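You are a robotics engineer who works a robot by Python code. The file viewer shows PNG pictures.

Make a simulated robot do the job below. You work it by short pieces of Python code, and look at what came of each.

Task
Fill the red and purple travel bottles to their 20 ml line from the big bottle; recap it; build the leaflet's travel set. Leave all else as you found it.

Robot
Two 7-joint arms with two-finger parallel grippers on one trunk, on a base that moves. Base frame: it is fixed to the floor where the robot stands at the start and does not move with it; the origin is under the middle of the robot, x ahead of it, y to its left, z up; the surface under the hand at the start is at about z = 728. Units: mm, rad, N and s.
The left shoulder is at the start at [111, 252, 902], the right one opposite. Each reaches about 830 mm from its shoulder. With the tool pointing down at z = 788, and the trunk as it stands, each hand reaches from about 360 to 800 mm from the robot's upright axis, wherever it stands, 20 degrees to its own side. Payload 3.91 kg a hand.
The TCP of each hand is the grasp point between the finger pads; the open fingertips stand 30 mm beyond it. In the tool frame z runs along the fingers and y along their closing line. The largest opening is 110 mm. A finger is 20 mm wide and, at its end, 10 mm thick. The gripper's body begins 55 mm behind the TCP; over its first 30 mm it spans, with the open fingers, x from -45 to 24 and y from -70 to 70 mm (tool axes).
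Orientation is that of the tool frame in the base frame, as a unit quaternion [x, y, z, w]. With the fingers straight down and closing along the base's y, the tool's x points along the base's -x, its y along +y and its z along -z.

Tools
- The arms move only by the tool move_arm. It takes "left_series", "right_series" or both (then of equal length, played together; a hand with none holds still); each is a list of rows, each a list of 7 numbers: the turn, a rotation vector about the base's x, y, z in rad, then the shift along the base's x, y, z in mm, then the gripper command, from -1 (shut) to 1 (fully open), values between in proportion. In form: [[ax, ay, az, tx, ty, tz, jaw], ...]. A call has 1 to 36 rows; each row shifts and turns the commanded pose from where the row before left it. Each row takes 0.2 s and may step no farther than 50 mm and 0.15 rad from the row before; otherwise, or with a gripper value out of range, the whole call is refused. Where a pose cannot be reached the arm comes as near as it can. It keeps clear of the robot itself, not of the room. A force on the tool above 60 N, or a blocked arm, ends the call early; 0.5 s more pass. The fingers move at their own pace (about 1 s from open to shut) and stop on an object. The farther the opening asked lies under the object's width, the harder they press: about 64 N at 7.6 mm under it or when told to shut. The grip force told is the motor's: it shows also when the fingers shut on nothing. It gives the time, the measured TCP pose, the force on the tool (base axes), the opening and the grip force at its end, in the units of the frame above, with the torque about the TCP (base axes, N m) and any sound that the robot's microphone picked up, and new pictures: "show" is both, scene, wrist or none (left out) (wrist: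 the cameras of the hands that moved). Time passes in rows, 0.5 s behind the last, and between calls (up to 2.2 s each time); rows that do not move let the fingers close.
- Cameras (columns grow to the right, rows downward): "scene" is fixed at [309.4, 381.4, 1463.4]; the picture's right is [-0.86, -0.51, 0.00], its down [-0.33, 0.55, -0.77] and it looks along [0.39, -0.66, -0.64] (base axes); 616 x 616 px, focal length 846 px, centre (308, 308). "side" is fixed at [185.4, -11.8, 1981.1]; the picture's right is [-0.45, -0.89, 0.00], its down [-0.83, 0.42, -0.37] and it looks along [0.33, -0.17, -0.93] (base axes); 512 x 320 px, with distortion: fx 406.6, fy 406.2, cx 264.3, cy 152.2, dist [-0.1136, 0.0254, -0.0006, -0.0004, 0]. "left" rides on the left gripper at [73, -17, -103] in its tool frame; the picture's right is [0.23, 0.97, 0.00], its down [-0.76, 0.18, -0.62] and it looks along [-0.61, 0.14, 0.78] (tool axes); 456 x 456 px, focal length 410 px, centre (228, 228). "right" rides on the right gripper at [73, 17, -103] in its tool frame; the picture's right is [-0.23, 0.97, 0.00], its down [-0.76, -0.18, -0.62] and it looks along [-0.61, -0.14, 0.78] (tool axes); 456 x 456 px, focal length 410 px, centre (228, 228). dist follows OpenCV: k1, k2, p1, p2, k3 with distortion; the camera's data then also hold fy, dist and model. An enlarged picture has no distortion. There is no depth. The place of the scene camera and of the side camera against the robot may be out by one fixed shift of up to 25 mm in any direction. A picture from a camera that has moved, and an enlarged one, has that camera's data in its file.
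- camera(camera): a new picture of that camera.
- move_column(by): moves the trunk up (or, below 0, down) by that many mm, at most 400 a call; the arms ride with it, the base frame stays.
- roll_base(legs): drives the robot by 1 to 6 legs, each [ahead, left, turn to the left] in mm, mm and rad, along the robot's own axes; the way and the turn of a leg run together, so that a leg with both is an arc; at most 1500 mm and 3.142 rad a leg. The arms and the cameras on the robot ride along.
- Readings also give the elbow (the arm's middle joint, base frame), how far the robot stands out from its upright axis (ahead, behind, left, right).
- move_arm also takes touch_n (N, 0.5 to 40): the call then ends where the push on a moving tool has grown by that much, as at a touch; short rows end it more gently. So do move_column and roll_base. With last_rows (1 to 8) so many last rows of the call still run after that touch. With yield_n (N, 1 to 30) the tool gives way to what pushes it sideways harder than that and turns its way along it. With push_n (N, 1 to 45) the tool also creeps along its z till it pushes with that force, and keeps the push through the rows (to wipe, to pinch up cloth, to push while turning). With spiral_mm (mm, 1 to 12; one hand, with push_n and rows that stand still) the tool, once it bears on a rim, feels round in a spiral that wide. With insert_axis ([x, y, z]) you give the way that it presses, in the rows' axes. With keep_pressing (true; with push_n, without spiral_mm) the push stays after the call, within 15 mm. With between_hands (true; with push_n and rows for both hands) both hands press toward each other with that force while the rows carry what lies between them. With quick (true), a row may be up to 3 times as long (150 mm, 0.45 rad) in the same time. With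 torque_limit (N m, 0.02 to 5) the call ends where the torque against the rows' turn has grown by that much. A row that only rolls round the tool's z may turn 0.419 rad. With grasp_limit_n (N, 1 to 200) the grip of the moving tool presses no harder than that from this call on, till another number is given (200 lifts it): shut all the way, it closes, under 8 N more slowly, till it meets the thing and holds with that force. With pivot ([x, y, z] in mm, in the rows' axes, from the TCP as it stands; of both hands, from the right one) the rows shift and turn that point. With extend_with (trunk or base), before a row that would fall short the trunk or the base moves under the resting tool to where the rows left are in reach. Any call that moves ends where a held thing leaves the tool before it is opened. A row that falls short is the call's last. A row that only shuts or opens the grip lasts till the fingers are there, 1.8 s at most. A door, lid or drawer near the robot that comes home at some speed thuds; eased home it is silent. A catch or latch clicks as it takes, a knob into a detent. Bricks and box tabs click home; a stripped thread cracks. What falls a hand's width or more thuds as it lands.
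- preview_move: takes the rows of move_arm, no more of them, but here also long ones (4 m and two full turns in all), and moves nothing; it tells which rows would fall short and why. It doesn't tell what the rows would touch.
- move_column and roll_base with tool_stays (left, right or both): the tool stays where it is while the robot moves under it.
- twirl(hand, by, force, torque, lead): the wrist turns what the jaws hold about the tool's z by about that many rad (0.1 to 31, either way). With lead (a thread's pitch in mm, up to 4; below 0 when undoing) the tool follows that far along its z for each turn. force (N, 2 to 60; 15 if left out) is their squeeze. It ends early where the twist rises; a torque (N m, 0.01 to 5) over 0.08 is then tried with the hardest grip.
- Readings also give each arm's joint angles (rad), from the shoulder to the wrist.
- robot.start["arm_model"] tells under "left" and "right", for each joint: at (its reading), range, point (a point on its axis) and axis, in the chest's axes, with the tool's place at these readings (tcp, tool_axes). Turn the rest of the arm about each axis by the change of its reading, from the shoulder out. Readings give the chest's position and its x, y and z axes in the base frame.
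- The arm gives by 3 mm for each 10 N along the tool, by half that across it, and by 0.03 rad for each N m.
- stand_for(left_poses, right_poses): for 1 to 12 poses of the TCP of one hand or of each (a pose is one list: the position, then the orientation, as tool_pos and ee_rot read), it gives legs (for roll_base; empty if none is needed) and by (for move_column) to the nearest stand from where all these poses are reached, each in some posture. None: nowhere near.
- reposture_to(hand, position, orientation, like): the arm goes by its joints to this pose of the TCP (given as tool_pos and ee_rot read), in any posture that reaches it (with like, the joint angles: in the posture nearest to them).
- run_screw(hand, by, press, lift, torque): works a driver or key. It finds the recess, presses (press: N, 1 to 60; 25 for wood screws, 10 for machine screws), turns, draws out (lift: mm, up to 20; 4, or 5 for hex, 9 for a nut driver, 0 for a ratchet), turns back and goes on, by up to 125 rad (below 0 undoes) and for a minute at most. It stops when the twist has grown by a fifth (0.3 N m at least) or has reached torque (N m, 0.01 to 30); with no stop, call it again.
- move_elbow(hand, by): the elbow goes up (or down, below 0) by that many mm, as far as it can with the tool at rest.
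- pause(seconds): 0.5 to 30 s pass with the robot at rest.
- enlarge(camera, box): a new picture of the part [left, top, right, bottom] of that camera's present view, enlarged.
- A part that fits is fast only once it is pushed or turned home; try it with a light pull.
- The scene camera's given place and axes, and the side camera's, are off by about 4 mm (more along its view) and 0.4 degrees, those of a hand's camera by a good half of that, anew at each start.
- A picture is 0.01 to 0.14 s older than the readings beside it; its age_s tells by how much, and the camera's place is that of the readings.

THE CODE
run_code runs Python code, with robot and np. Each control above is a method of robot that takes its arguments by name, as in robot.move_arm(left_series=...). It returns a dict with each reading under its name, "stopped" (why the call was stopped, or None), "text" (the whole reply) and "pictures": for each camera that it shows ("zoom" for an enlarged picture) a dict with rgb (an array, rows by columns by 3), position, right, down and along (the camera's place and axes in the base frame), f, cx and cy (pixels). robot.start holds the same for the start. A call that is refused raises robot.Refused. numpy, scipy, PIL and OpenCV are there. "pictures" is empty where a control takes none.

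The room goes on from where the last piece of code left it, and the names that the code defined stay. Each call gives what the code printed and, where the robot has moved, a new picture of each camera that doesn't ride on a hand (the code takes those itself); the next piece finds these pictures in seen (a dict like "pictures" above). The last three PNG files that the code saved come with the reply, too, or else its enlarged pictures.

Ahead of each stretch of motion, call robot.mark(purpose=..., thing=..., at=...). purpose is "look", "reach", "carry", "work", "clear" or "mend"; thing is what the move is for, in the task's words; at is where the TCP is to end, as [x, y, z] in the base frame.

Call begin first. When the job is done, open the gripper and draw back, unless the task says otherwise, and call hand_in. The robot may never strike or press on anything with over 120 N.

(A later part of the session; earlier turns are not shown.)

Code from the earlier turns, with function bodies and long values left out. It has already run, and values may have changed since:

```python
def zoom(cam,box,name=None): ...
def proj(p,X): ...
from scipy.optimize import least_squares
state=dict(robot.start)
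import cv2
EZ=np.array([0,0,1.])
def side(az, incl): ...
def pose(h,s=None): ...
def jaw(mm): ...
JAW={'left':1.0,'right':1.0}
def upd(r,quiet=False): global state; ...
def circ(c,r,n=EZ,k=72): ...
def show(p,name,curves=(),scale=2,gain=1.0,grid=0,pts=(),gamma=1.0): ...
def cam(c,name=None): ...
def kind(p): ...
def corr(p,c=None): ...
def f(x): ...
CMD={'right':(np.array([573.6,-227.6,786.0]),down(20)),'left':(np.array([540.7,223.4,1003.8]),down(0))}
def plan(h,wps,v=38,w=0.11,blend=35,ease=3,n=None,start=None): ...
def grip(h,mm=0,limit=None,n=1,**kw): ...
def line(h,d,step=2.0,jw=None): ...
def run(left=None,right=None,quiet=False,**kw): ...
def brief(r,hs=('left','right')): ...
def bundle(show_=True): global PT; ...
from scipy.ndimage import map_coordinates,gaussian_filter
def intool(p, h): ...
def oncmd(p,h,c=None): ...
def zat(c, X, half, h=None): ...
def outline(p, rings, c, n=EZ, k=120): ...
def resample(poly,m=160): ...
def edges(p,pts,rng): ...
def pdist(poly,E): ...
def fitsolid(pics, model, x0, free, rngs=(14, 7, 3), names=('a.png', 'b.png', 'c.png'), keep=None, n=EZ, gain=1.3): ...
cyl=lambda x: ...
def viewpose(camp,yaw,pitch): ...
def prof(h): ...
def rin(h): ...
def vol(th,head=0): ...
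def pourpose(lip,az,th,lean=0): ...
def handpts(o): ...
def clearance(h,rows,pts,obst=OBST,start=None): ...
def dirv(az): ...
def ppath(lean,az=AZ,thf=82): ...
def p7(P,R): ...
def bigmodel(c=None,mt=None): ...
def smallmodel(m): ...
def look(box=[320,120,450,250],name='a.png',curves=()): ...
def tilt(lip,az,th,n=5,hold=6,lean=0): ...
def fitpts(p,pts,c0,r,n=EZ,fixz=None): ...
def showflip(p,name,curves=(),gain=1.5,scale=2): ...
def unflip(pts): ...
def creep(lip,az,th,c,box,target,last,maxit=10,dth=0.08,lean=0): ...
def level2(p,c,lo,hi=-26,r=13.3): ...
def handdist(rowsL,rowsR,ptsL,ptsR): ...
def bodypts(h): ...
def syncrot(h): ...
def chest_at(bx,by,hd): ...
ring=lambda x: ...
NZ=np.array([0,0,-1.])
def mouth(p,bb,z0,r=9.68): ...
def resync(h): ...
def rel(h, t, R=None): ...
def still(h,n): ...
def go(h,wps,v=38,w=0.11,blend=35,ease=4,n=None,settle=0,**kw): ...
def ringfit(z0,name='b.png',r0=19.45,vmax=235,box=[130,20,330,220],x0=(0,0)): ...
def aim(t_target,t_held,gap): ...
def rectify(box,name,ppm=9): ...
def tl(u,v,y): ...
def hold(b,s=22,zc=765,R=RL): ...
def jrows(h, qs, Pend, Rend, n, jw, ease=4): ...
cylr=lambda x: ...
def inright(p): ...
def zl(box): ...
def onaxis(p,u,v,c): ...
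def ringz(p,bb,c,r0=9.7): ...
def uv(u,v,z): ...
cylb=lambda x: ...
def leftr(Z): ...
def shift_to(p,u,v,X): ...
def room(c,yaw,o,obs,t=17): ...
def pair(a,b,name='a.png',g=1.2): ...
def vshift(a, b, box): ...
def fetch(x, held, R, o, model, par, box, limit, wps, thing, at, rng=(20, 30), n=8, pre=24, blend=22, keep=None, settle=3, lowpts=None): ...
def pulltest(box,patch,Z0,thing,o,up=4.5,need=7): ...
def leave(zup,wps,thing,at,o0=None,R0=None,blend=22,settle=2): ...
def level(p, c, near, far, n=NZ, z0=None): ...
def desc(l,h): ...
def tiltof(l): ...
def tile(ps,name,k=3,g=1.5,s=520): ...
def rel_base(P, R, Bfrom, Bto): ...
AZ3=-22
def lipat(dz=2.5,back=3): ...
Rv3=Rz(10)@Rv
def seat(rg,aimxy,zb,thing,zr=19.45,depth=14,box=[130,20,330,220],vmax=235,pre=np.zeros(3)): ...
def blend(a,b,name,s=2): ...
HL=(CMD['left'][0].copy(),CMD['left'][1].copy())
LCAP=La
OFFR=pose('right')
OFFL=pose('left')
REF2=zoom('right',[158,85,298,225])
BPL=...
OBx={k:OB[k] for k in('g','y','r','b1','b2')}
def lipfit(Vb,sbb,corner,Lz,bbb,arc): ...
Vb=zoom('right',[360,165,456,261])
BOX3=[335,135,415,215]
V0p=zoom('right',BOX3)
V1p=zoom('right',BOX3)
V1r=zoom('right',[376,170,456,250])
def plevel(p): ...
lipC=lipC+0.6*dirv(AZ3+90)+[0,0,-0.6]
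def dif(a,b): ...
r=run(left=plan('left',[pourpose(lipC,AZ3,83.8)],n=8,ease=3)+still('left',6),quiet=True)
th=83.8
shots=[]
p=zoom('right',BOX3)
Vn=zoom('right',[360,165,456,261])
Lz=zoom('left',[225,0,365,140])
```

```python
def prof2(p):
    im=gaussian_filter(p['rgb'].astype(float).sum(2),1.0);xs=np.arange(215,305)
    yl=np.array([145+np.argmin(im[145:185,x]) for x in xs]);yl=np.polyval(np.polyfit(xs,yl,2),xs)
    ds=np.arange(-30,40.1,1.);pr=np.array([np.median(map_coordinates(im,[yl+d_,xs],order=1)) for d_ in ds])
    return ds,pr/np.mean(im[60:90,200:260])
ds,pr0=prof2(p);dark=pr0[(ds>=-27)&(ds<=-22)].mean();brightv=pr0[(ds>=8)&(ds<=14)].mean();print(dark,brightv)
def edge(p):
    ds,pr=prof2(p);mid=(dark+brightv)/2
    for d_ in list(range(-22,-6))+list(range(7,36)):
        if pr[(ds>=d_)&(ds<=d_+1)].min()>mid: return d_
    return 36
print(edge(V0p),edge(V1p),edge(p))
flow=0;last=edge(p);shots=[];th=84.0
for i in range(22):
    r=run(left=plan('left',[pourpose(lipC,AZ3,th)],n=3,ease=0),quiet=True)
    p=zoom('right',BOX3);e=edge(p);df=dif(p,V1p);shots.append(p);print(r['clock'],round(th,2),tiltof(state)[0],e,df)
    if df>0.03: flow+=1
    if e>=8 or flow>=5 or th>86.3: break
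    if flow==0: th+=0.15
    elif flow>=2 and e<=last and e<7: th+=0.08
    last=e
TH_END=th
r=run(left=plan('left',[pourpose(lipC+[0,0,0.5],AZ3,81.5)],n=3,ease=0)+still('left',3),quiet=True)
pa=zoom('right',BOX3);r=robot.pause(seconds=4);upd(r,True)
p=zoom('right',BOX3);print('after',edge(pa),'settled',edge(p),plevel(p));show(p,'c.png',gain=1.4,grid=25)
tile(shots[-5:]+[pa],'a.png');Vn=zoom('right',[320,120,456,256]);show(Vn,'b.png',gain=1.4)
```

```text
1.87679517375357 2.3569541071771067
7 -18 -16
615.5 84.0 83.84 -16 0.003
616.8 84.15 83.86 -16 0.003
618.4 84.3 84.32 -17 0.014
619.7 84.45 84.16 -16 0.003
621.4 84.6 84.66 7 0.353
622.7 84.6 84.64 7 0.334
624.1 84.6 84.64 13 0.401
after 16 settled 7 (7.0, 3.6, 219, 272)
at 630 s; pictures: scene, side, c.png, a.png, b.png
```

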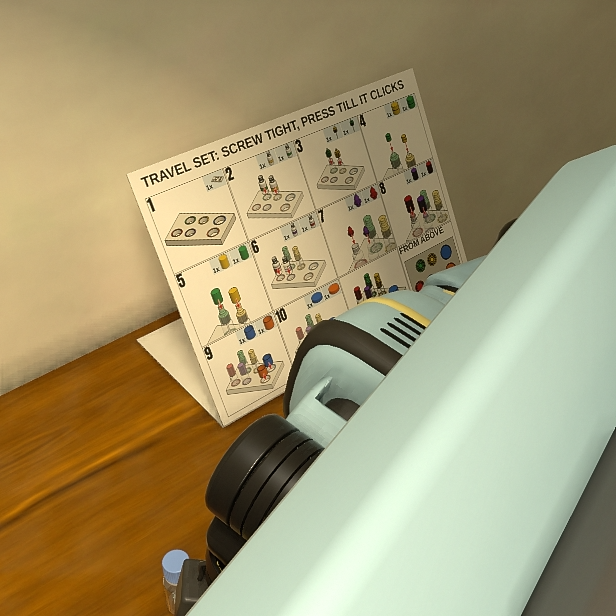

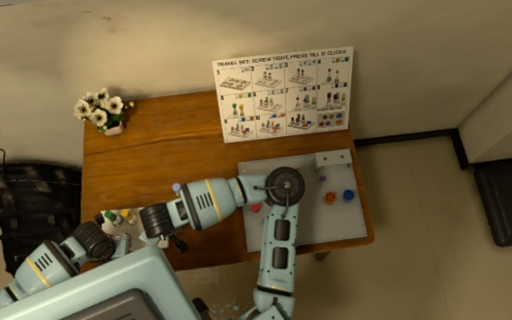

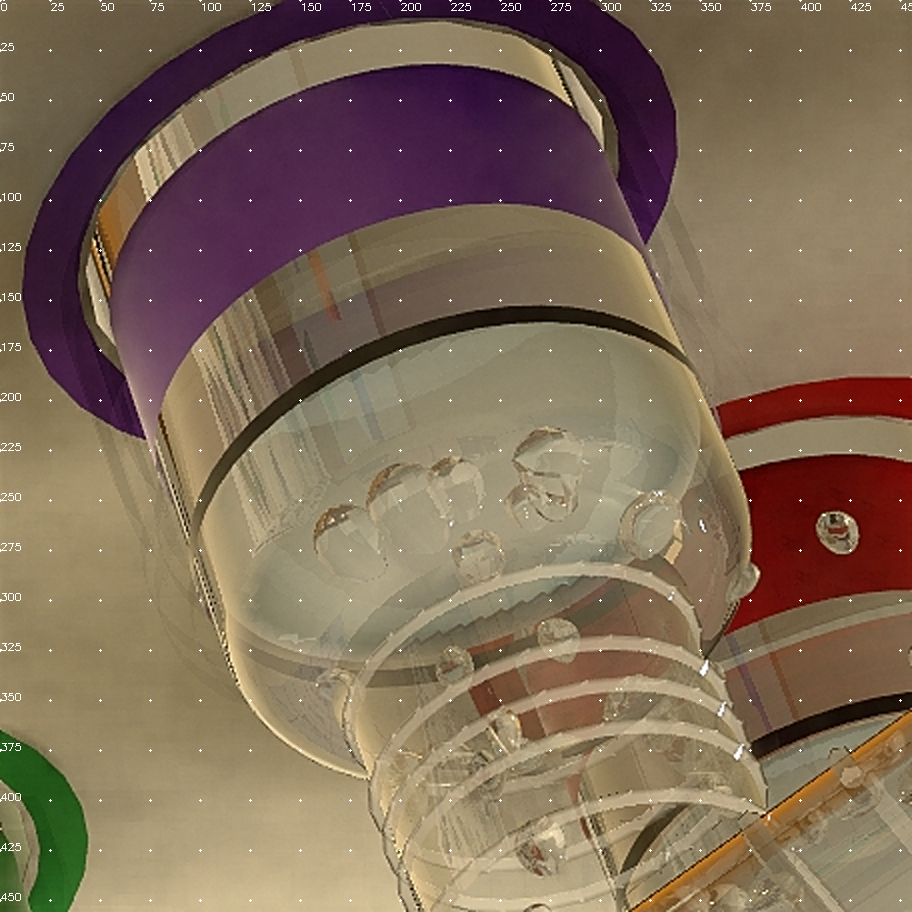

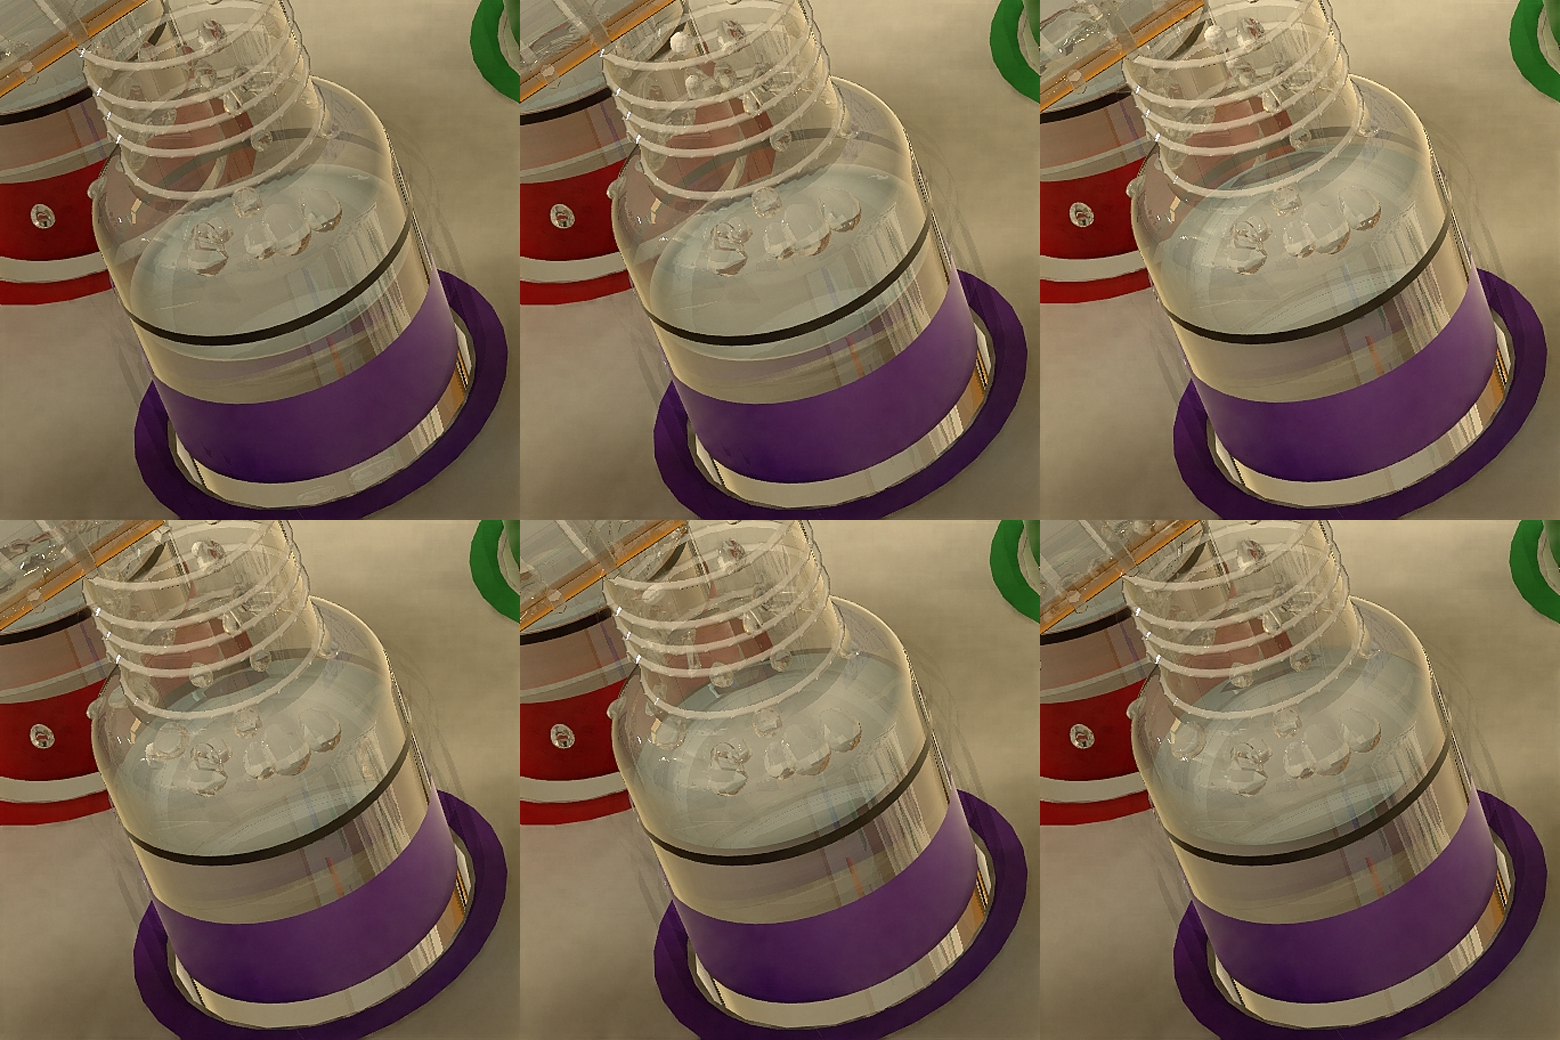

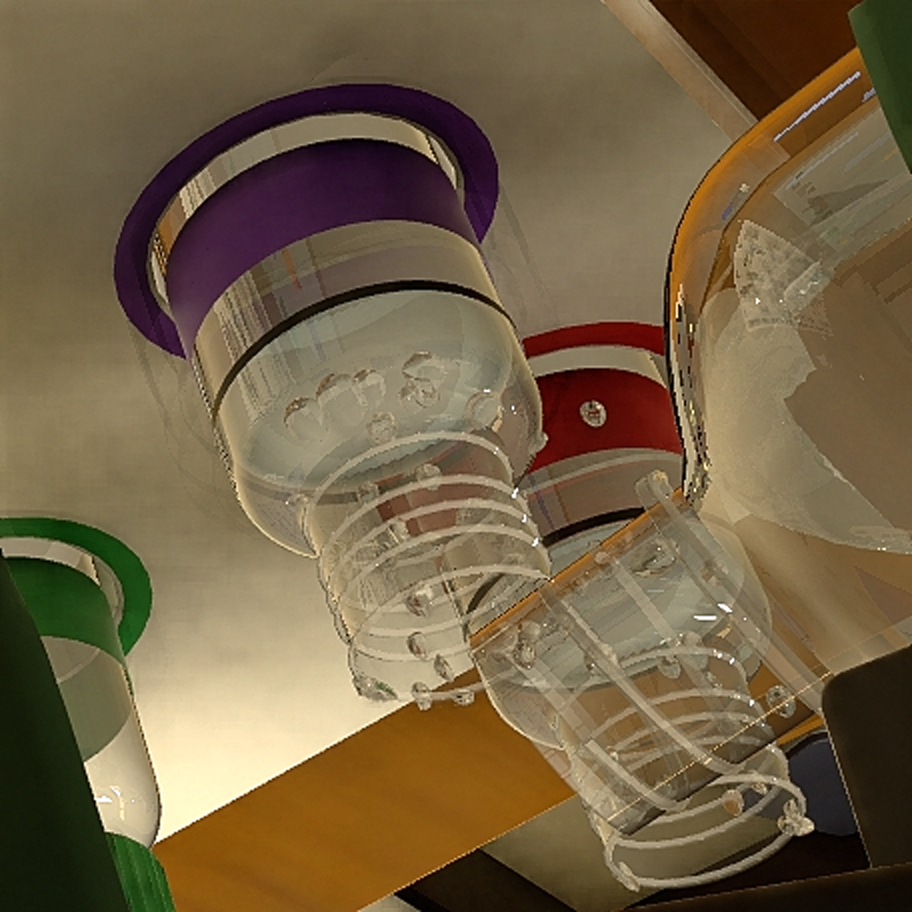

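```python
wl=[pourpose(lipC+[0,0,14],AZ3,75),pourpose(lipat(52),AZ3,66),((516,245,897),side(-28,52)),((540,168,900),side(-40,24)),HL]
rl=plan('left',wl,n=28,v=23,w=0.063,blend=20,ease=4);rl+=[[0]*6+[-1]]*8
P0_,R0_=OFFR;top=P0_+[0,0,15]
rr=plan('right',[((515,55,915),Rv3),((583,50,986),R0_)],n=24,blend=30,ease=3)+plan('right',[(top+[0,0,3],R0_),(top,R0_)],n=9,ease=3,blend=3,start=(np.array([583,50,986.]),R0_))+[[0]*6+[-1]]*3
clearance('left',rl,np.vstack([BPL,handpts(62),bodypts('left')]),OBx)
print(handdist(rl,rr,np.vstack([BPL,handpts(62),bodypts('left')]),np.vstack([handpts(27),bodypts('right'),circ((0,0,31),13.5,EZ,12)])))
pv=robot.preview_move(left_series=rl,right_series=rr)['text'];print(pv)
```

```text
{'g': (52.4, 0), 'y': (38.0, 27), 'r': (22.1, 0), 'b1': (130.6, 35), 'b2': (33.9, 35), 'pn': (0.9, 0), 'pb': (13.1, 0)} zmin 760.3
[40, 43, 50, 60, 60, 62, 65, 69, 73, 77, 81, 83, 84, 86, 87, 89, 94, 92, 87, 84, 80, 75, 67, 56, 47, 37, 27, 20, 15, 15, 15, 14, 12, 12, 12, 12]
every row is in reach
at 630 s; pictures: scene, side
```

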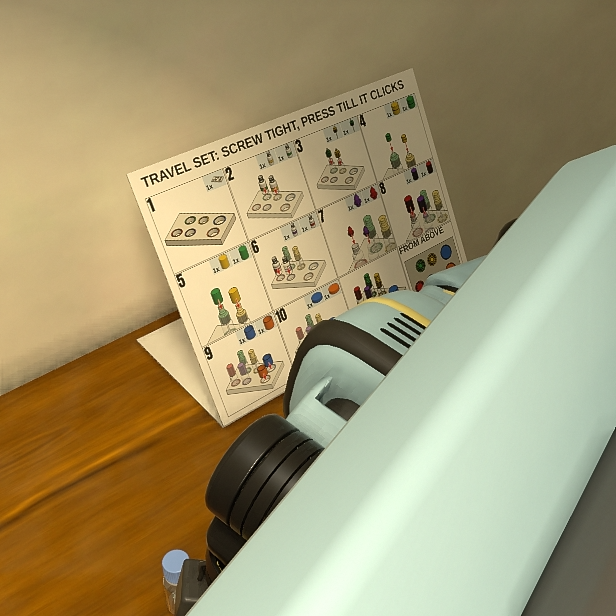

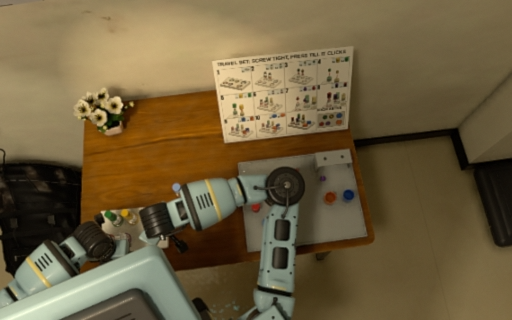

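```python
robot.mark(purpose='carry',thing="big bottle and its cap (recap)",at=[float(v) for v in top])
r=run(left=rl,right=rr)
print(OFFL[0],OFFR[0])
Za=zoom('right',[158,85,298,225]);show(Za,'a.png',gain=1.3,grid=25)
Lz=zoom('left',[205,0,385,180]);show(Lz,'b.png',gain=1.2,grid=25)
print(JAW)
```

```text
! left_mean force: [0.32, 0.03, -1.56]
  ! right_mean force: [0.01, 0.15, -0.02]
t=637.6 left pos [598.6 117.9 884.4] cmd [599.8 119.7 880. ] rot err deg [-0.21, 0.39, -0.88] F [0.7, -0.1, -1.7] T [-0.04, 0.03, 0.01] open 60.8 grip 50.7 q [2.24, 0.15, -1.76, 1.73, 0.21, -0.54, -1.65]
t=637.6 right pos [598.3 120.4 982.3] cmd [597.7 119.5 983.3] rot err deg [0.11, 0.04, 0.25] F [0.9, 0.0, 0.4] T [0.05, 0.01, 0.03] open 25.8 grip 61.9 q [2.51, 0.6, -1.44, 1.55, -1.31, 1.88, -2.7]
[600.3 118.7 882.3] [597.7 119.5 968.3]
{'left': -1, 'right': -1}
at 638 s; pictures: scene, side, a.png, b.png
```

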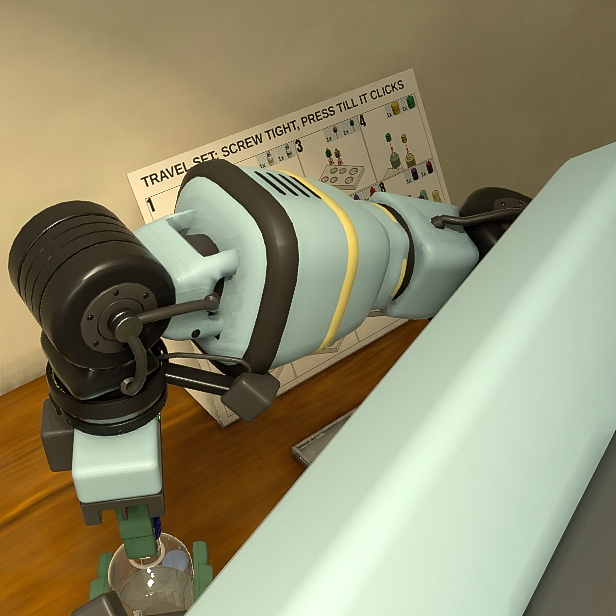

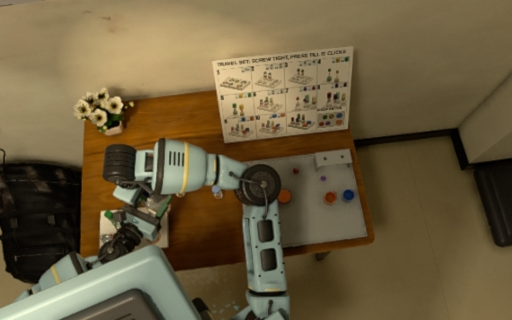

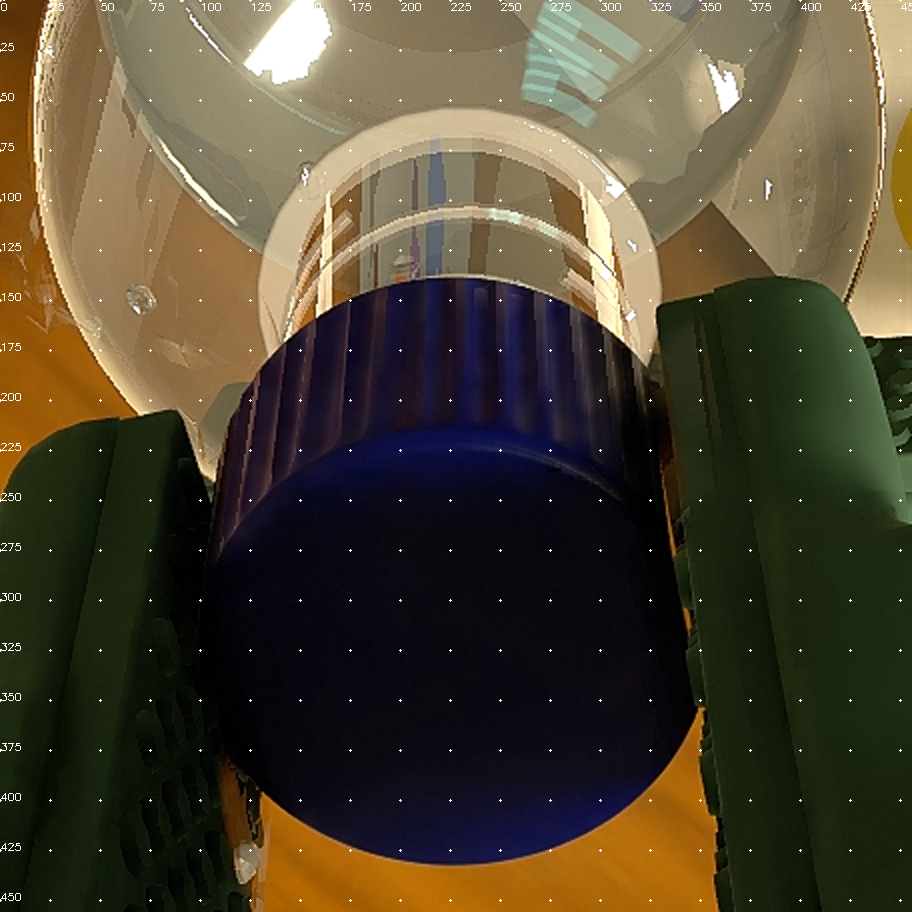

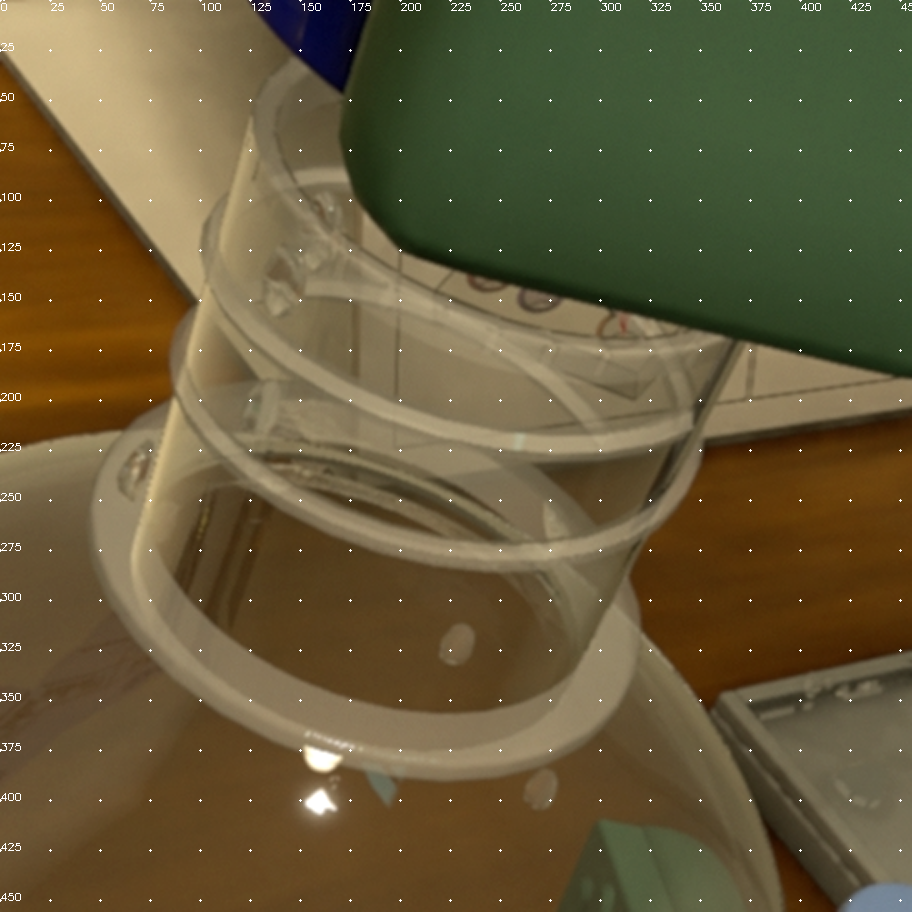

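```python
import inspect
print(np.round(pose('right')[0],2), np.round(pose('left')[0],2))
Zr=zoom('right',[158,85,298,225]);pair(Zr,REF2 if isinstance(REF2,dict) else Zr,'a.png')
pl=cam('left');pr=cam('right');pair(pl,pr,'b.png')
```

```text
[598.3 120.4 982.3] [598.6 117.9 884.4]
at 638 s; pictures: a.png, b.png
```

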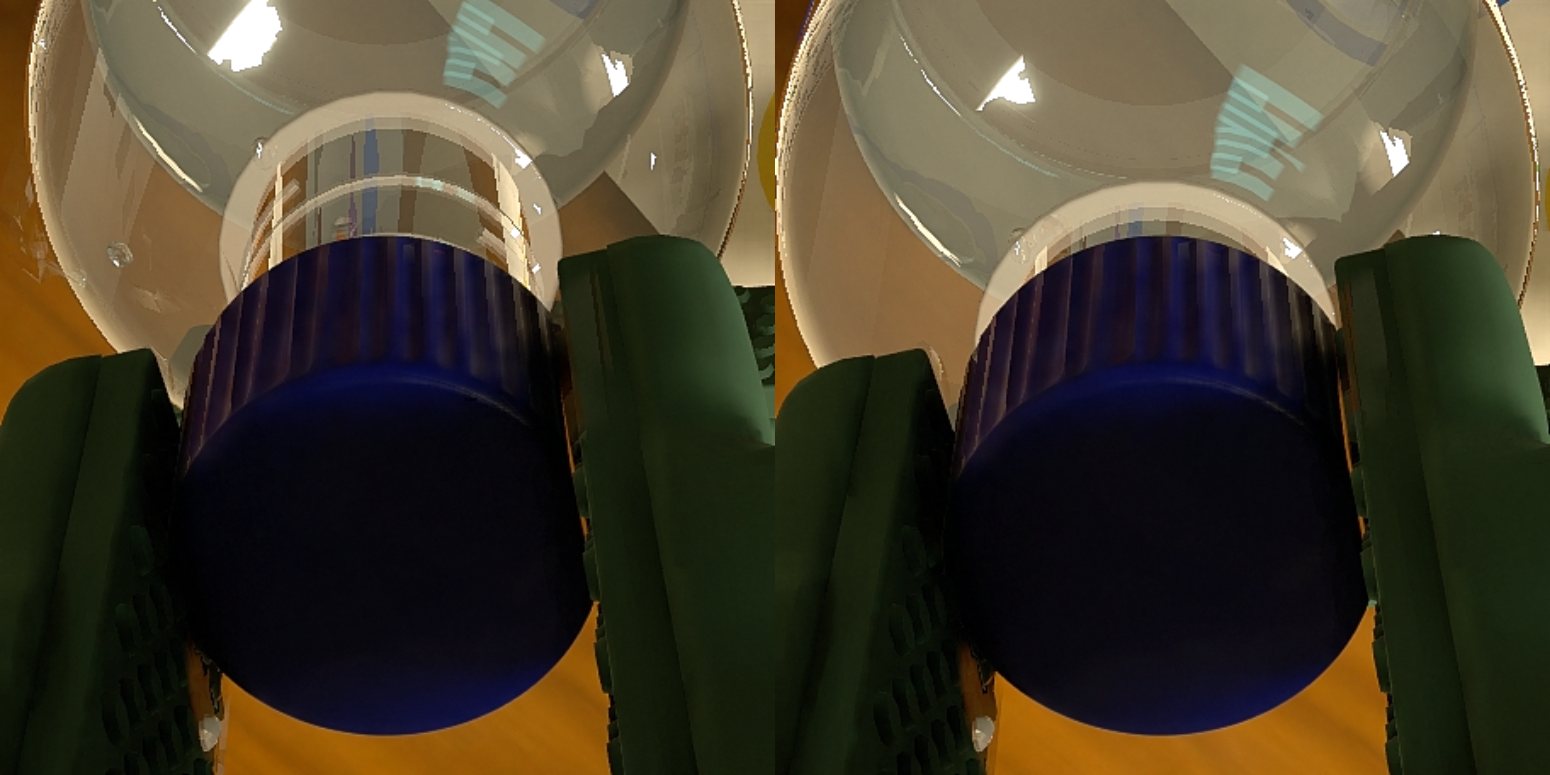

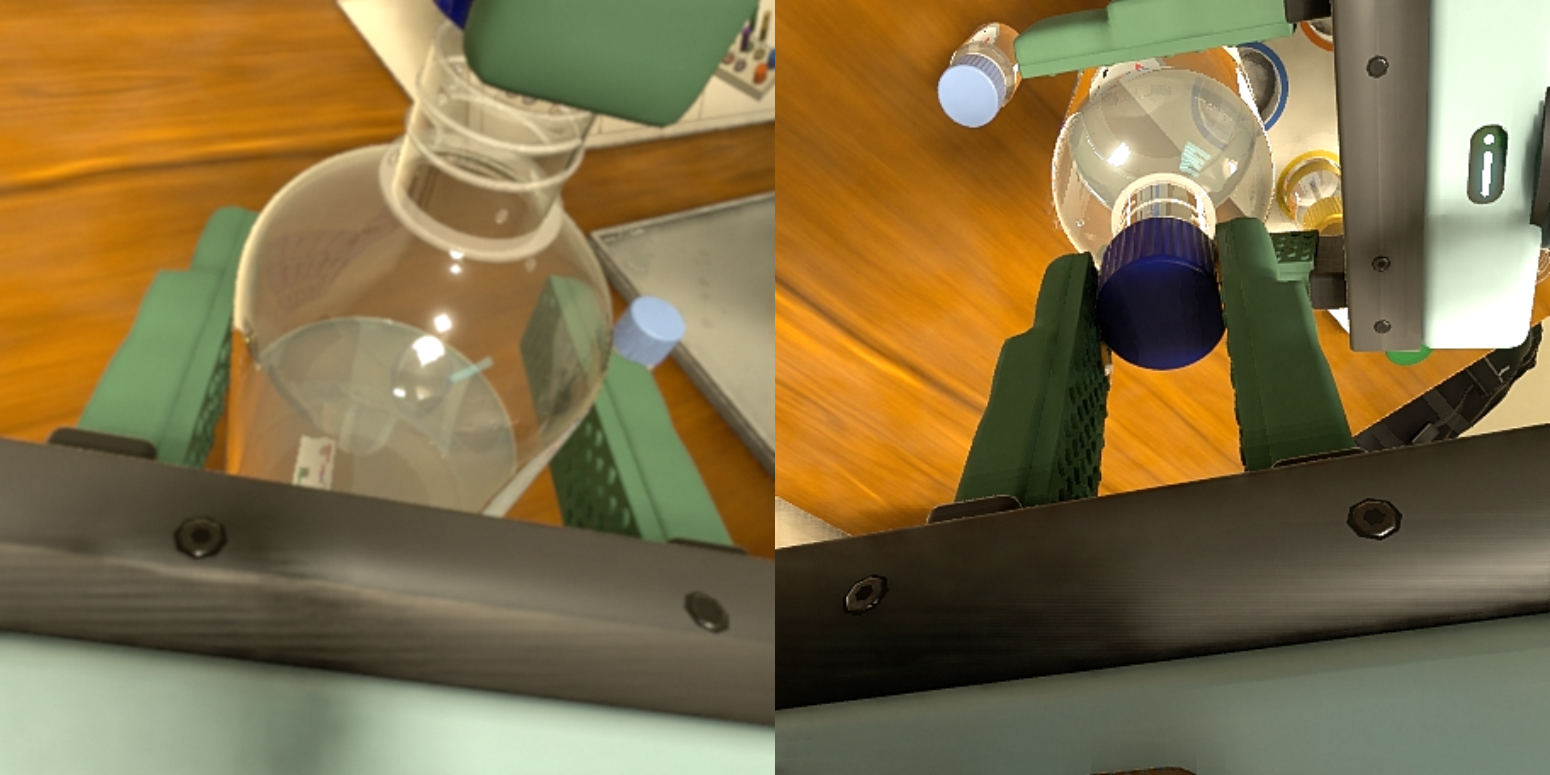

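```python
def rays(p,uv):
    d=np.array([(u-p['cx'])/p['f']*np.array(p['right'])+(v-p['cy'])/p['f']*np.array(p['down'])+np.array(p['along']) for u,v in uv]);return d
def fitring_pts(p,uv,x0,r):
    def f(x):
        C=np.array([x[0]+r*np.cos(np.linspace(0,2*np.pi,400)),x[1]+r*np.sin(np.linspace(0,2*np.pi,400)),np.full(400,x[2])]).T
        return pdist(proj(p,C),np.array(uv,float))
    s=least_squares(f,x0);return s.x,np.abs(s.fun).max()
pa=intool(Zr,'right');pb=intool(REF2,'right')
for r in (13.0,13.5,14.0):
  for p,z0,vm in((pa,55,170),(pb,42,185)):
    x=fitsolid([p],ring,[0,0,z0,r],[0,1,2],rngs=(12,6,3,2),keep=lambda i,j,E:E[:,1]<vm,n=NZ,names=['a.png' if p is pa else 'b.png'])
```

```text
fit [-0.49, 0.12, 56.79, 13.0] inliers 0.99
fit [-1.43, -0.78, 43.62, 13.0] inliers 1.0
fit [-3.37, -0.55, 63.02, 13.5] inliers 0.98
fit [-4.34, -1.48, 49.35, 13.5] inliers 1.0
fit [-6.19, -1.2, 69.11, 14.0] inliers 0.98
fit [4.44, 2.61, 28.52, 14.0] inliers 0.85
at 638 s; pictures: a.png, b.png
```

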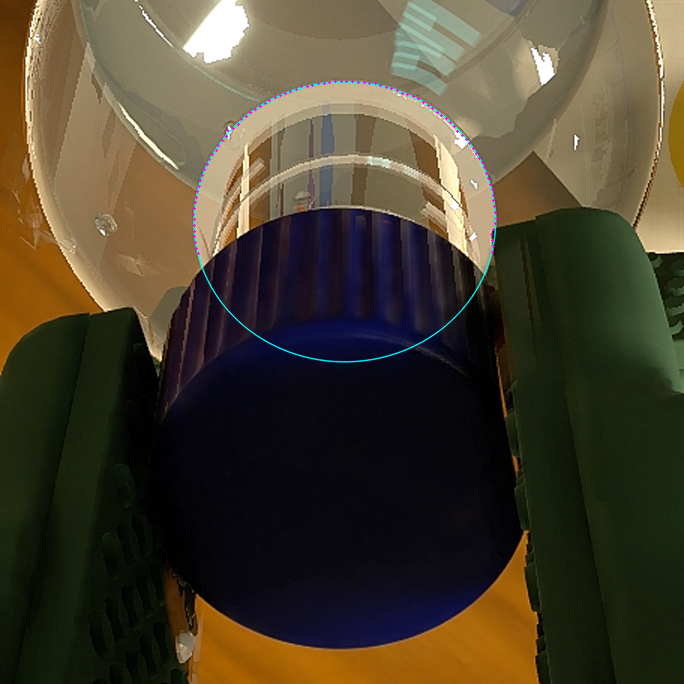

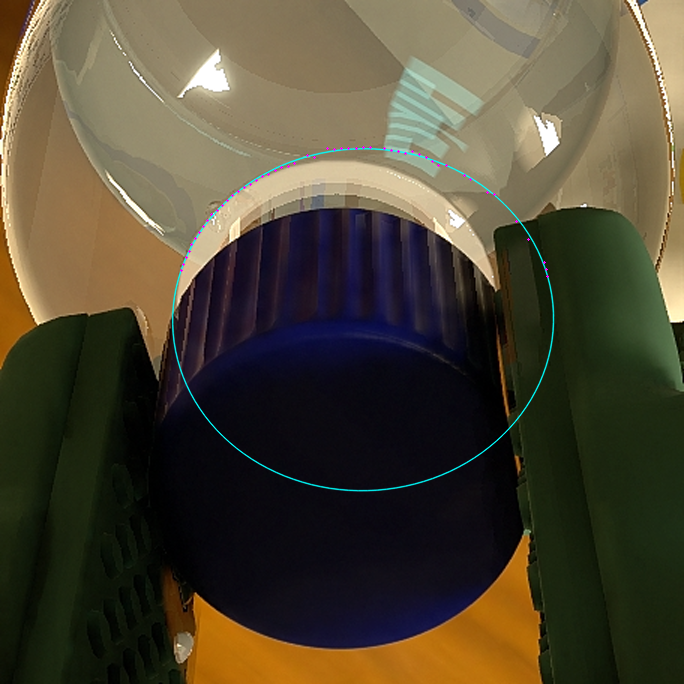

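```python
robot.mark(purpose='carry',thing='big bottle cap',at=[597.5,120,964.])
d=pose('right')[1]@np.array([0.2,0.55,0])
rows=[[0,0,0,float(d[0]),float(d[1]),-2.5,-1]]+line('right',[0,0,-21],2.1)
r=run(right=rows,touch_n=4)
Zr=zoom('right',[158,85,298,225]);pl=cam('left');pair(Zr,pl,'a.png')
print(CMD['right'][0])
```

```text
! stopped in row 11 (right hand): the force on the tool changed by as much as was asked; the commanded pose now lies on the row's line, as far along as the tool got
t=640.5 right pos [598.  118.7 963.7] cmd [597.2 119.8 963.8] rot err deg [-0.25, 0.03, 0.11] F [-0.5, -1.0, 2.0] T [-0.2, 0.0, -0.01] open 25.8 grip 62.2 q [2.5, 0.61, -1.47, 1.58, -1.32, 1.84, -2.69]
[597.2 119.8 963.8]
at 640 s; pictures: scene, side, a.png
```

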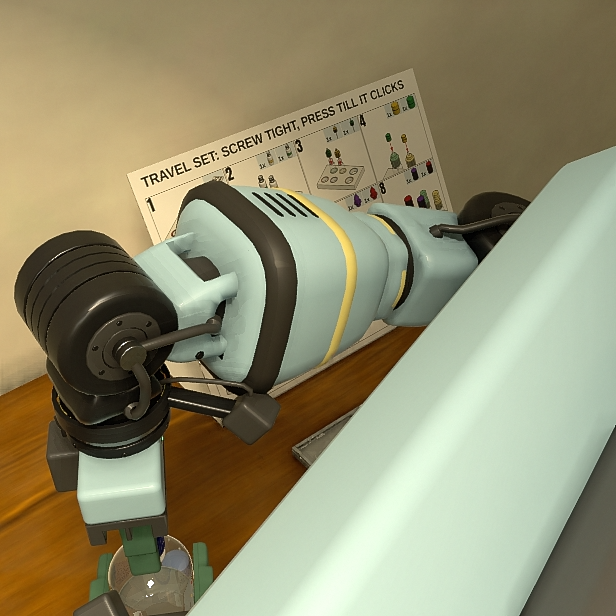

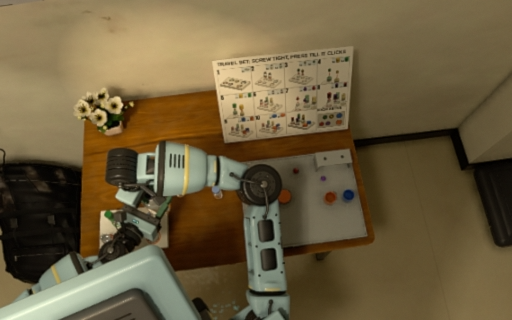

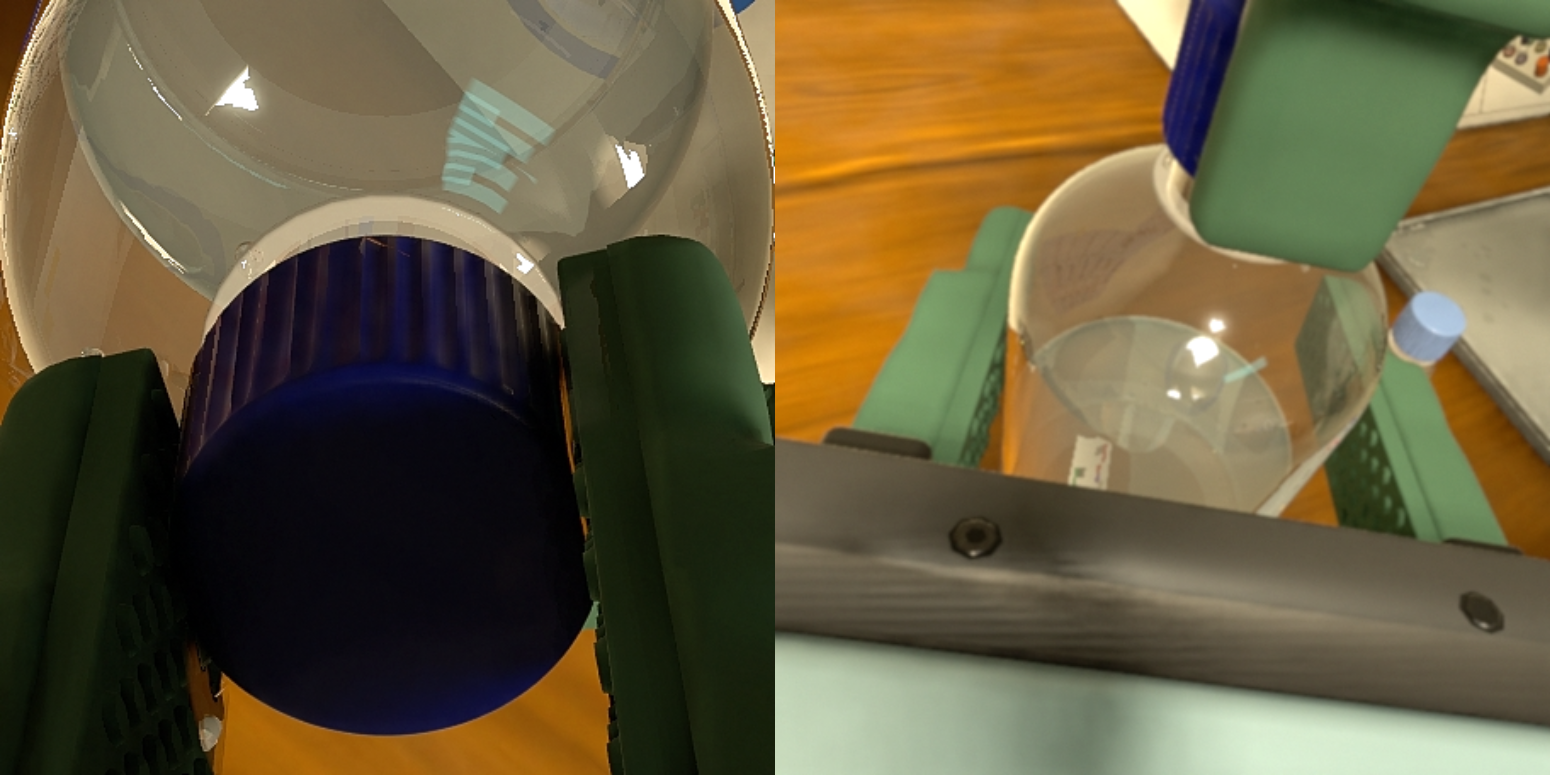

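```python
robot.mark(purpose='work',thing='big bottle cap',at=[598,119,957.5])
r=robot.twirl(hand='right',by=22,force=25,torque=0.5,lead=3);upd(r)
resync('right');print(CMD['right'])
Zr=zoom('right',[158,85,298,225]);pl=cam('left');pair(Zr,pl,'a.png')
try:
    pair(LCAP,pl,'b.png')
except Exception as e: print(e)
```

```text
clock: 667.4
left_tool_pos: [599.7, 117.7, 881.5]
left_ee_rot: [0.719, -0.34, 0.547, 0.26]
left_ft_force: [0.1, 0.1, -1.9]
left_mean force: [-0.06, 0.16, -1.8]
left_ft_torque: [-0.03, 0.0, -0.02]
left_opening: 60.8
left_grasp_force: 49.7
left_joint angles: [2.248, 0.148, -1.759, 1.731, 0.216, -0.545, -1.649]
right_tool_pos: [598.5, 120.1, 958.3]
right_ee_rot: [1.0, 0.002, 0.004, 0.0]
right_ft_force: [-0.1, -0.1, -0.3]
right_mean force: [0.02, 0.06, 0.29]
right_ft_torque: [0.0, -0.02, 0.01]
right_opening: 41.0
right_grasp_force: 0.0
right_joint angles: [2.466, 0.62, -1.431, 1.602, -1.353, 1.847, 1.162]
fingers rolled: 7.697
strokes: 4
stopped: the twist at the wrist rose to the torque asked for
(array([598.5, 120.1, 958.3]), array([[ 1.,  0.,  0.],
       [ 0., -1.,  0.],
       [ 0.,  0., -1.]]))
at 667 s; pictures: scene, side, a.png, b.png
```

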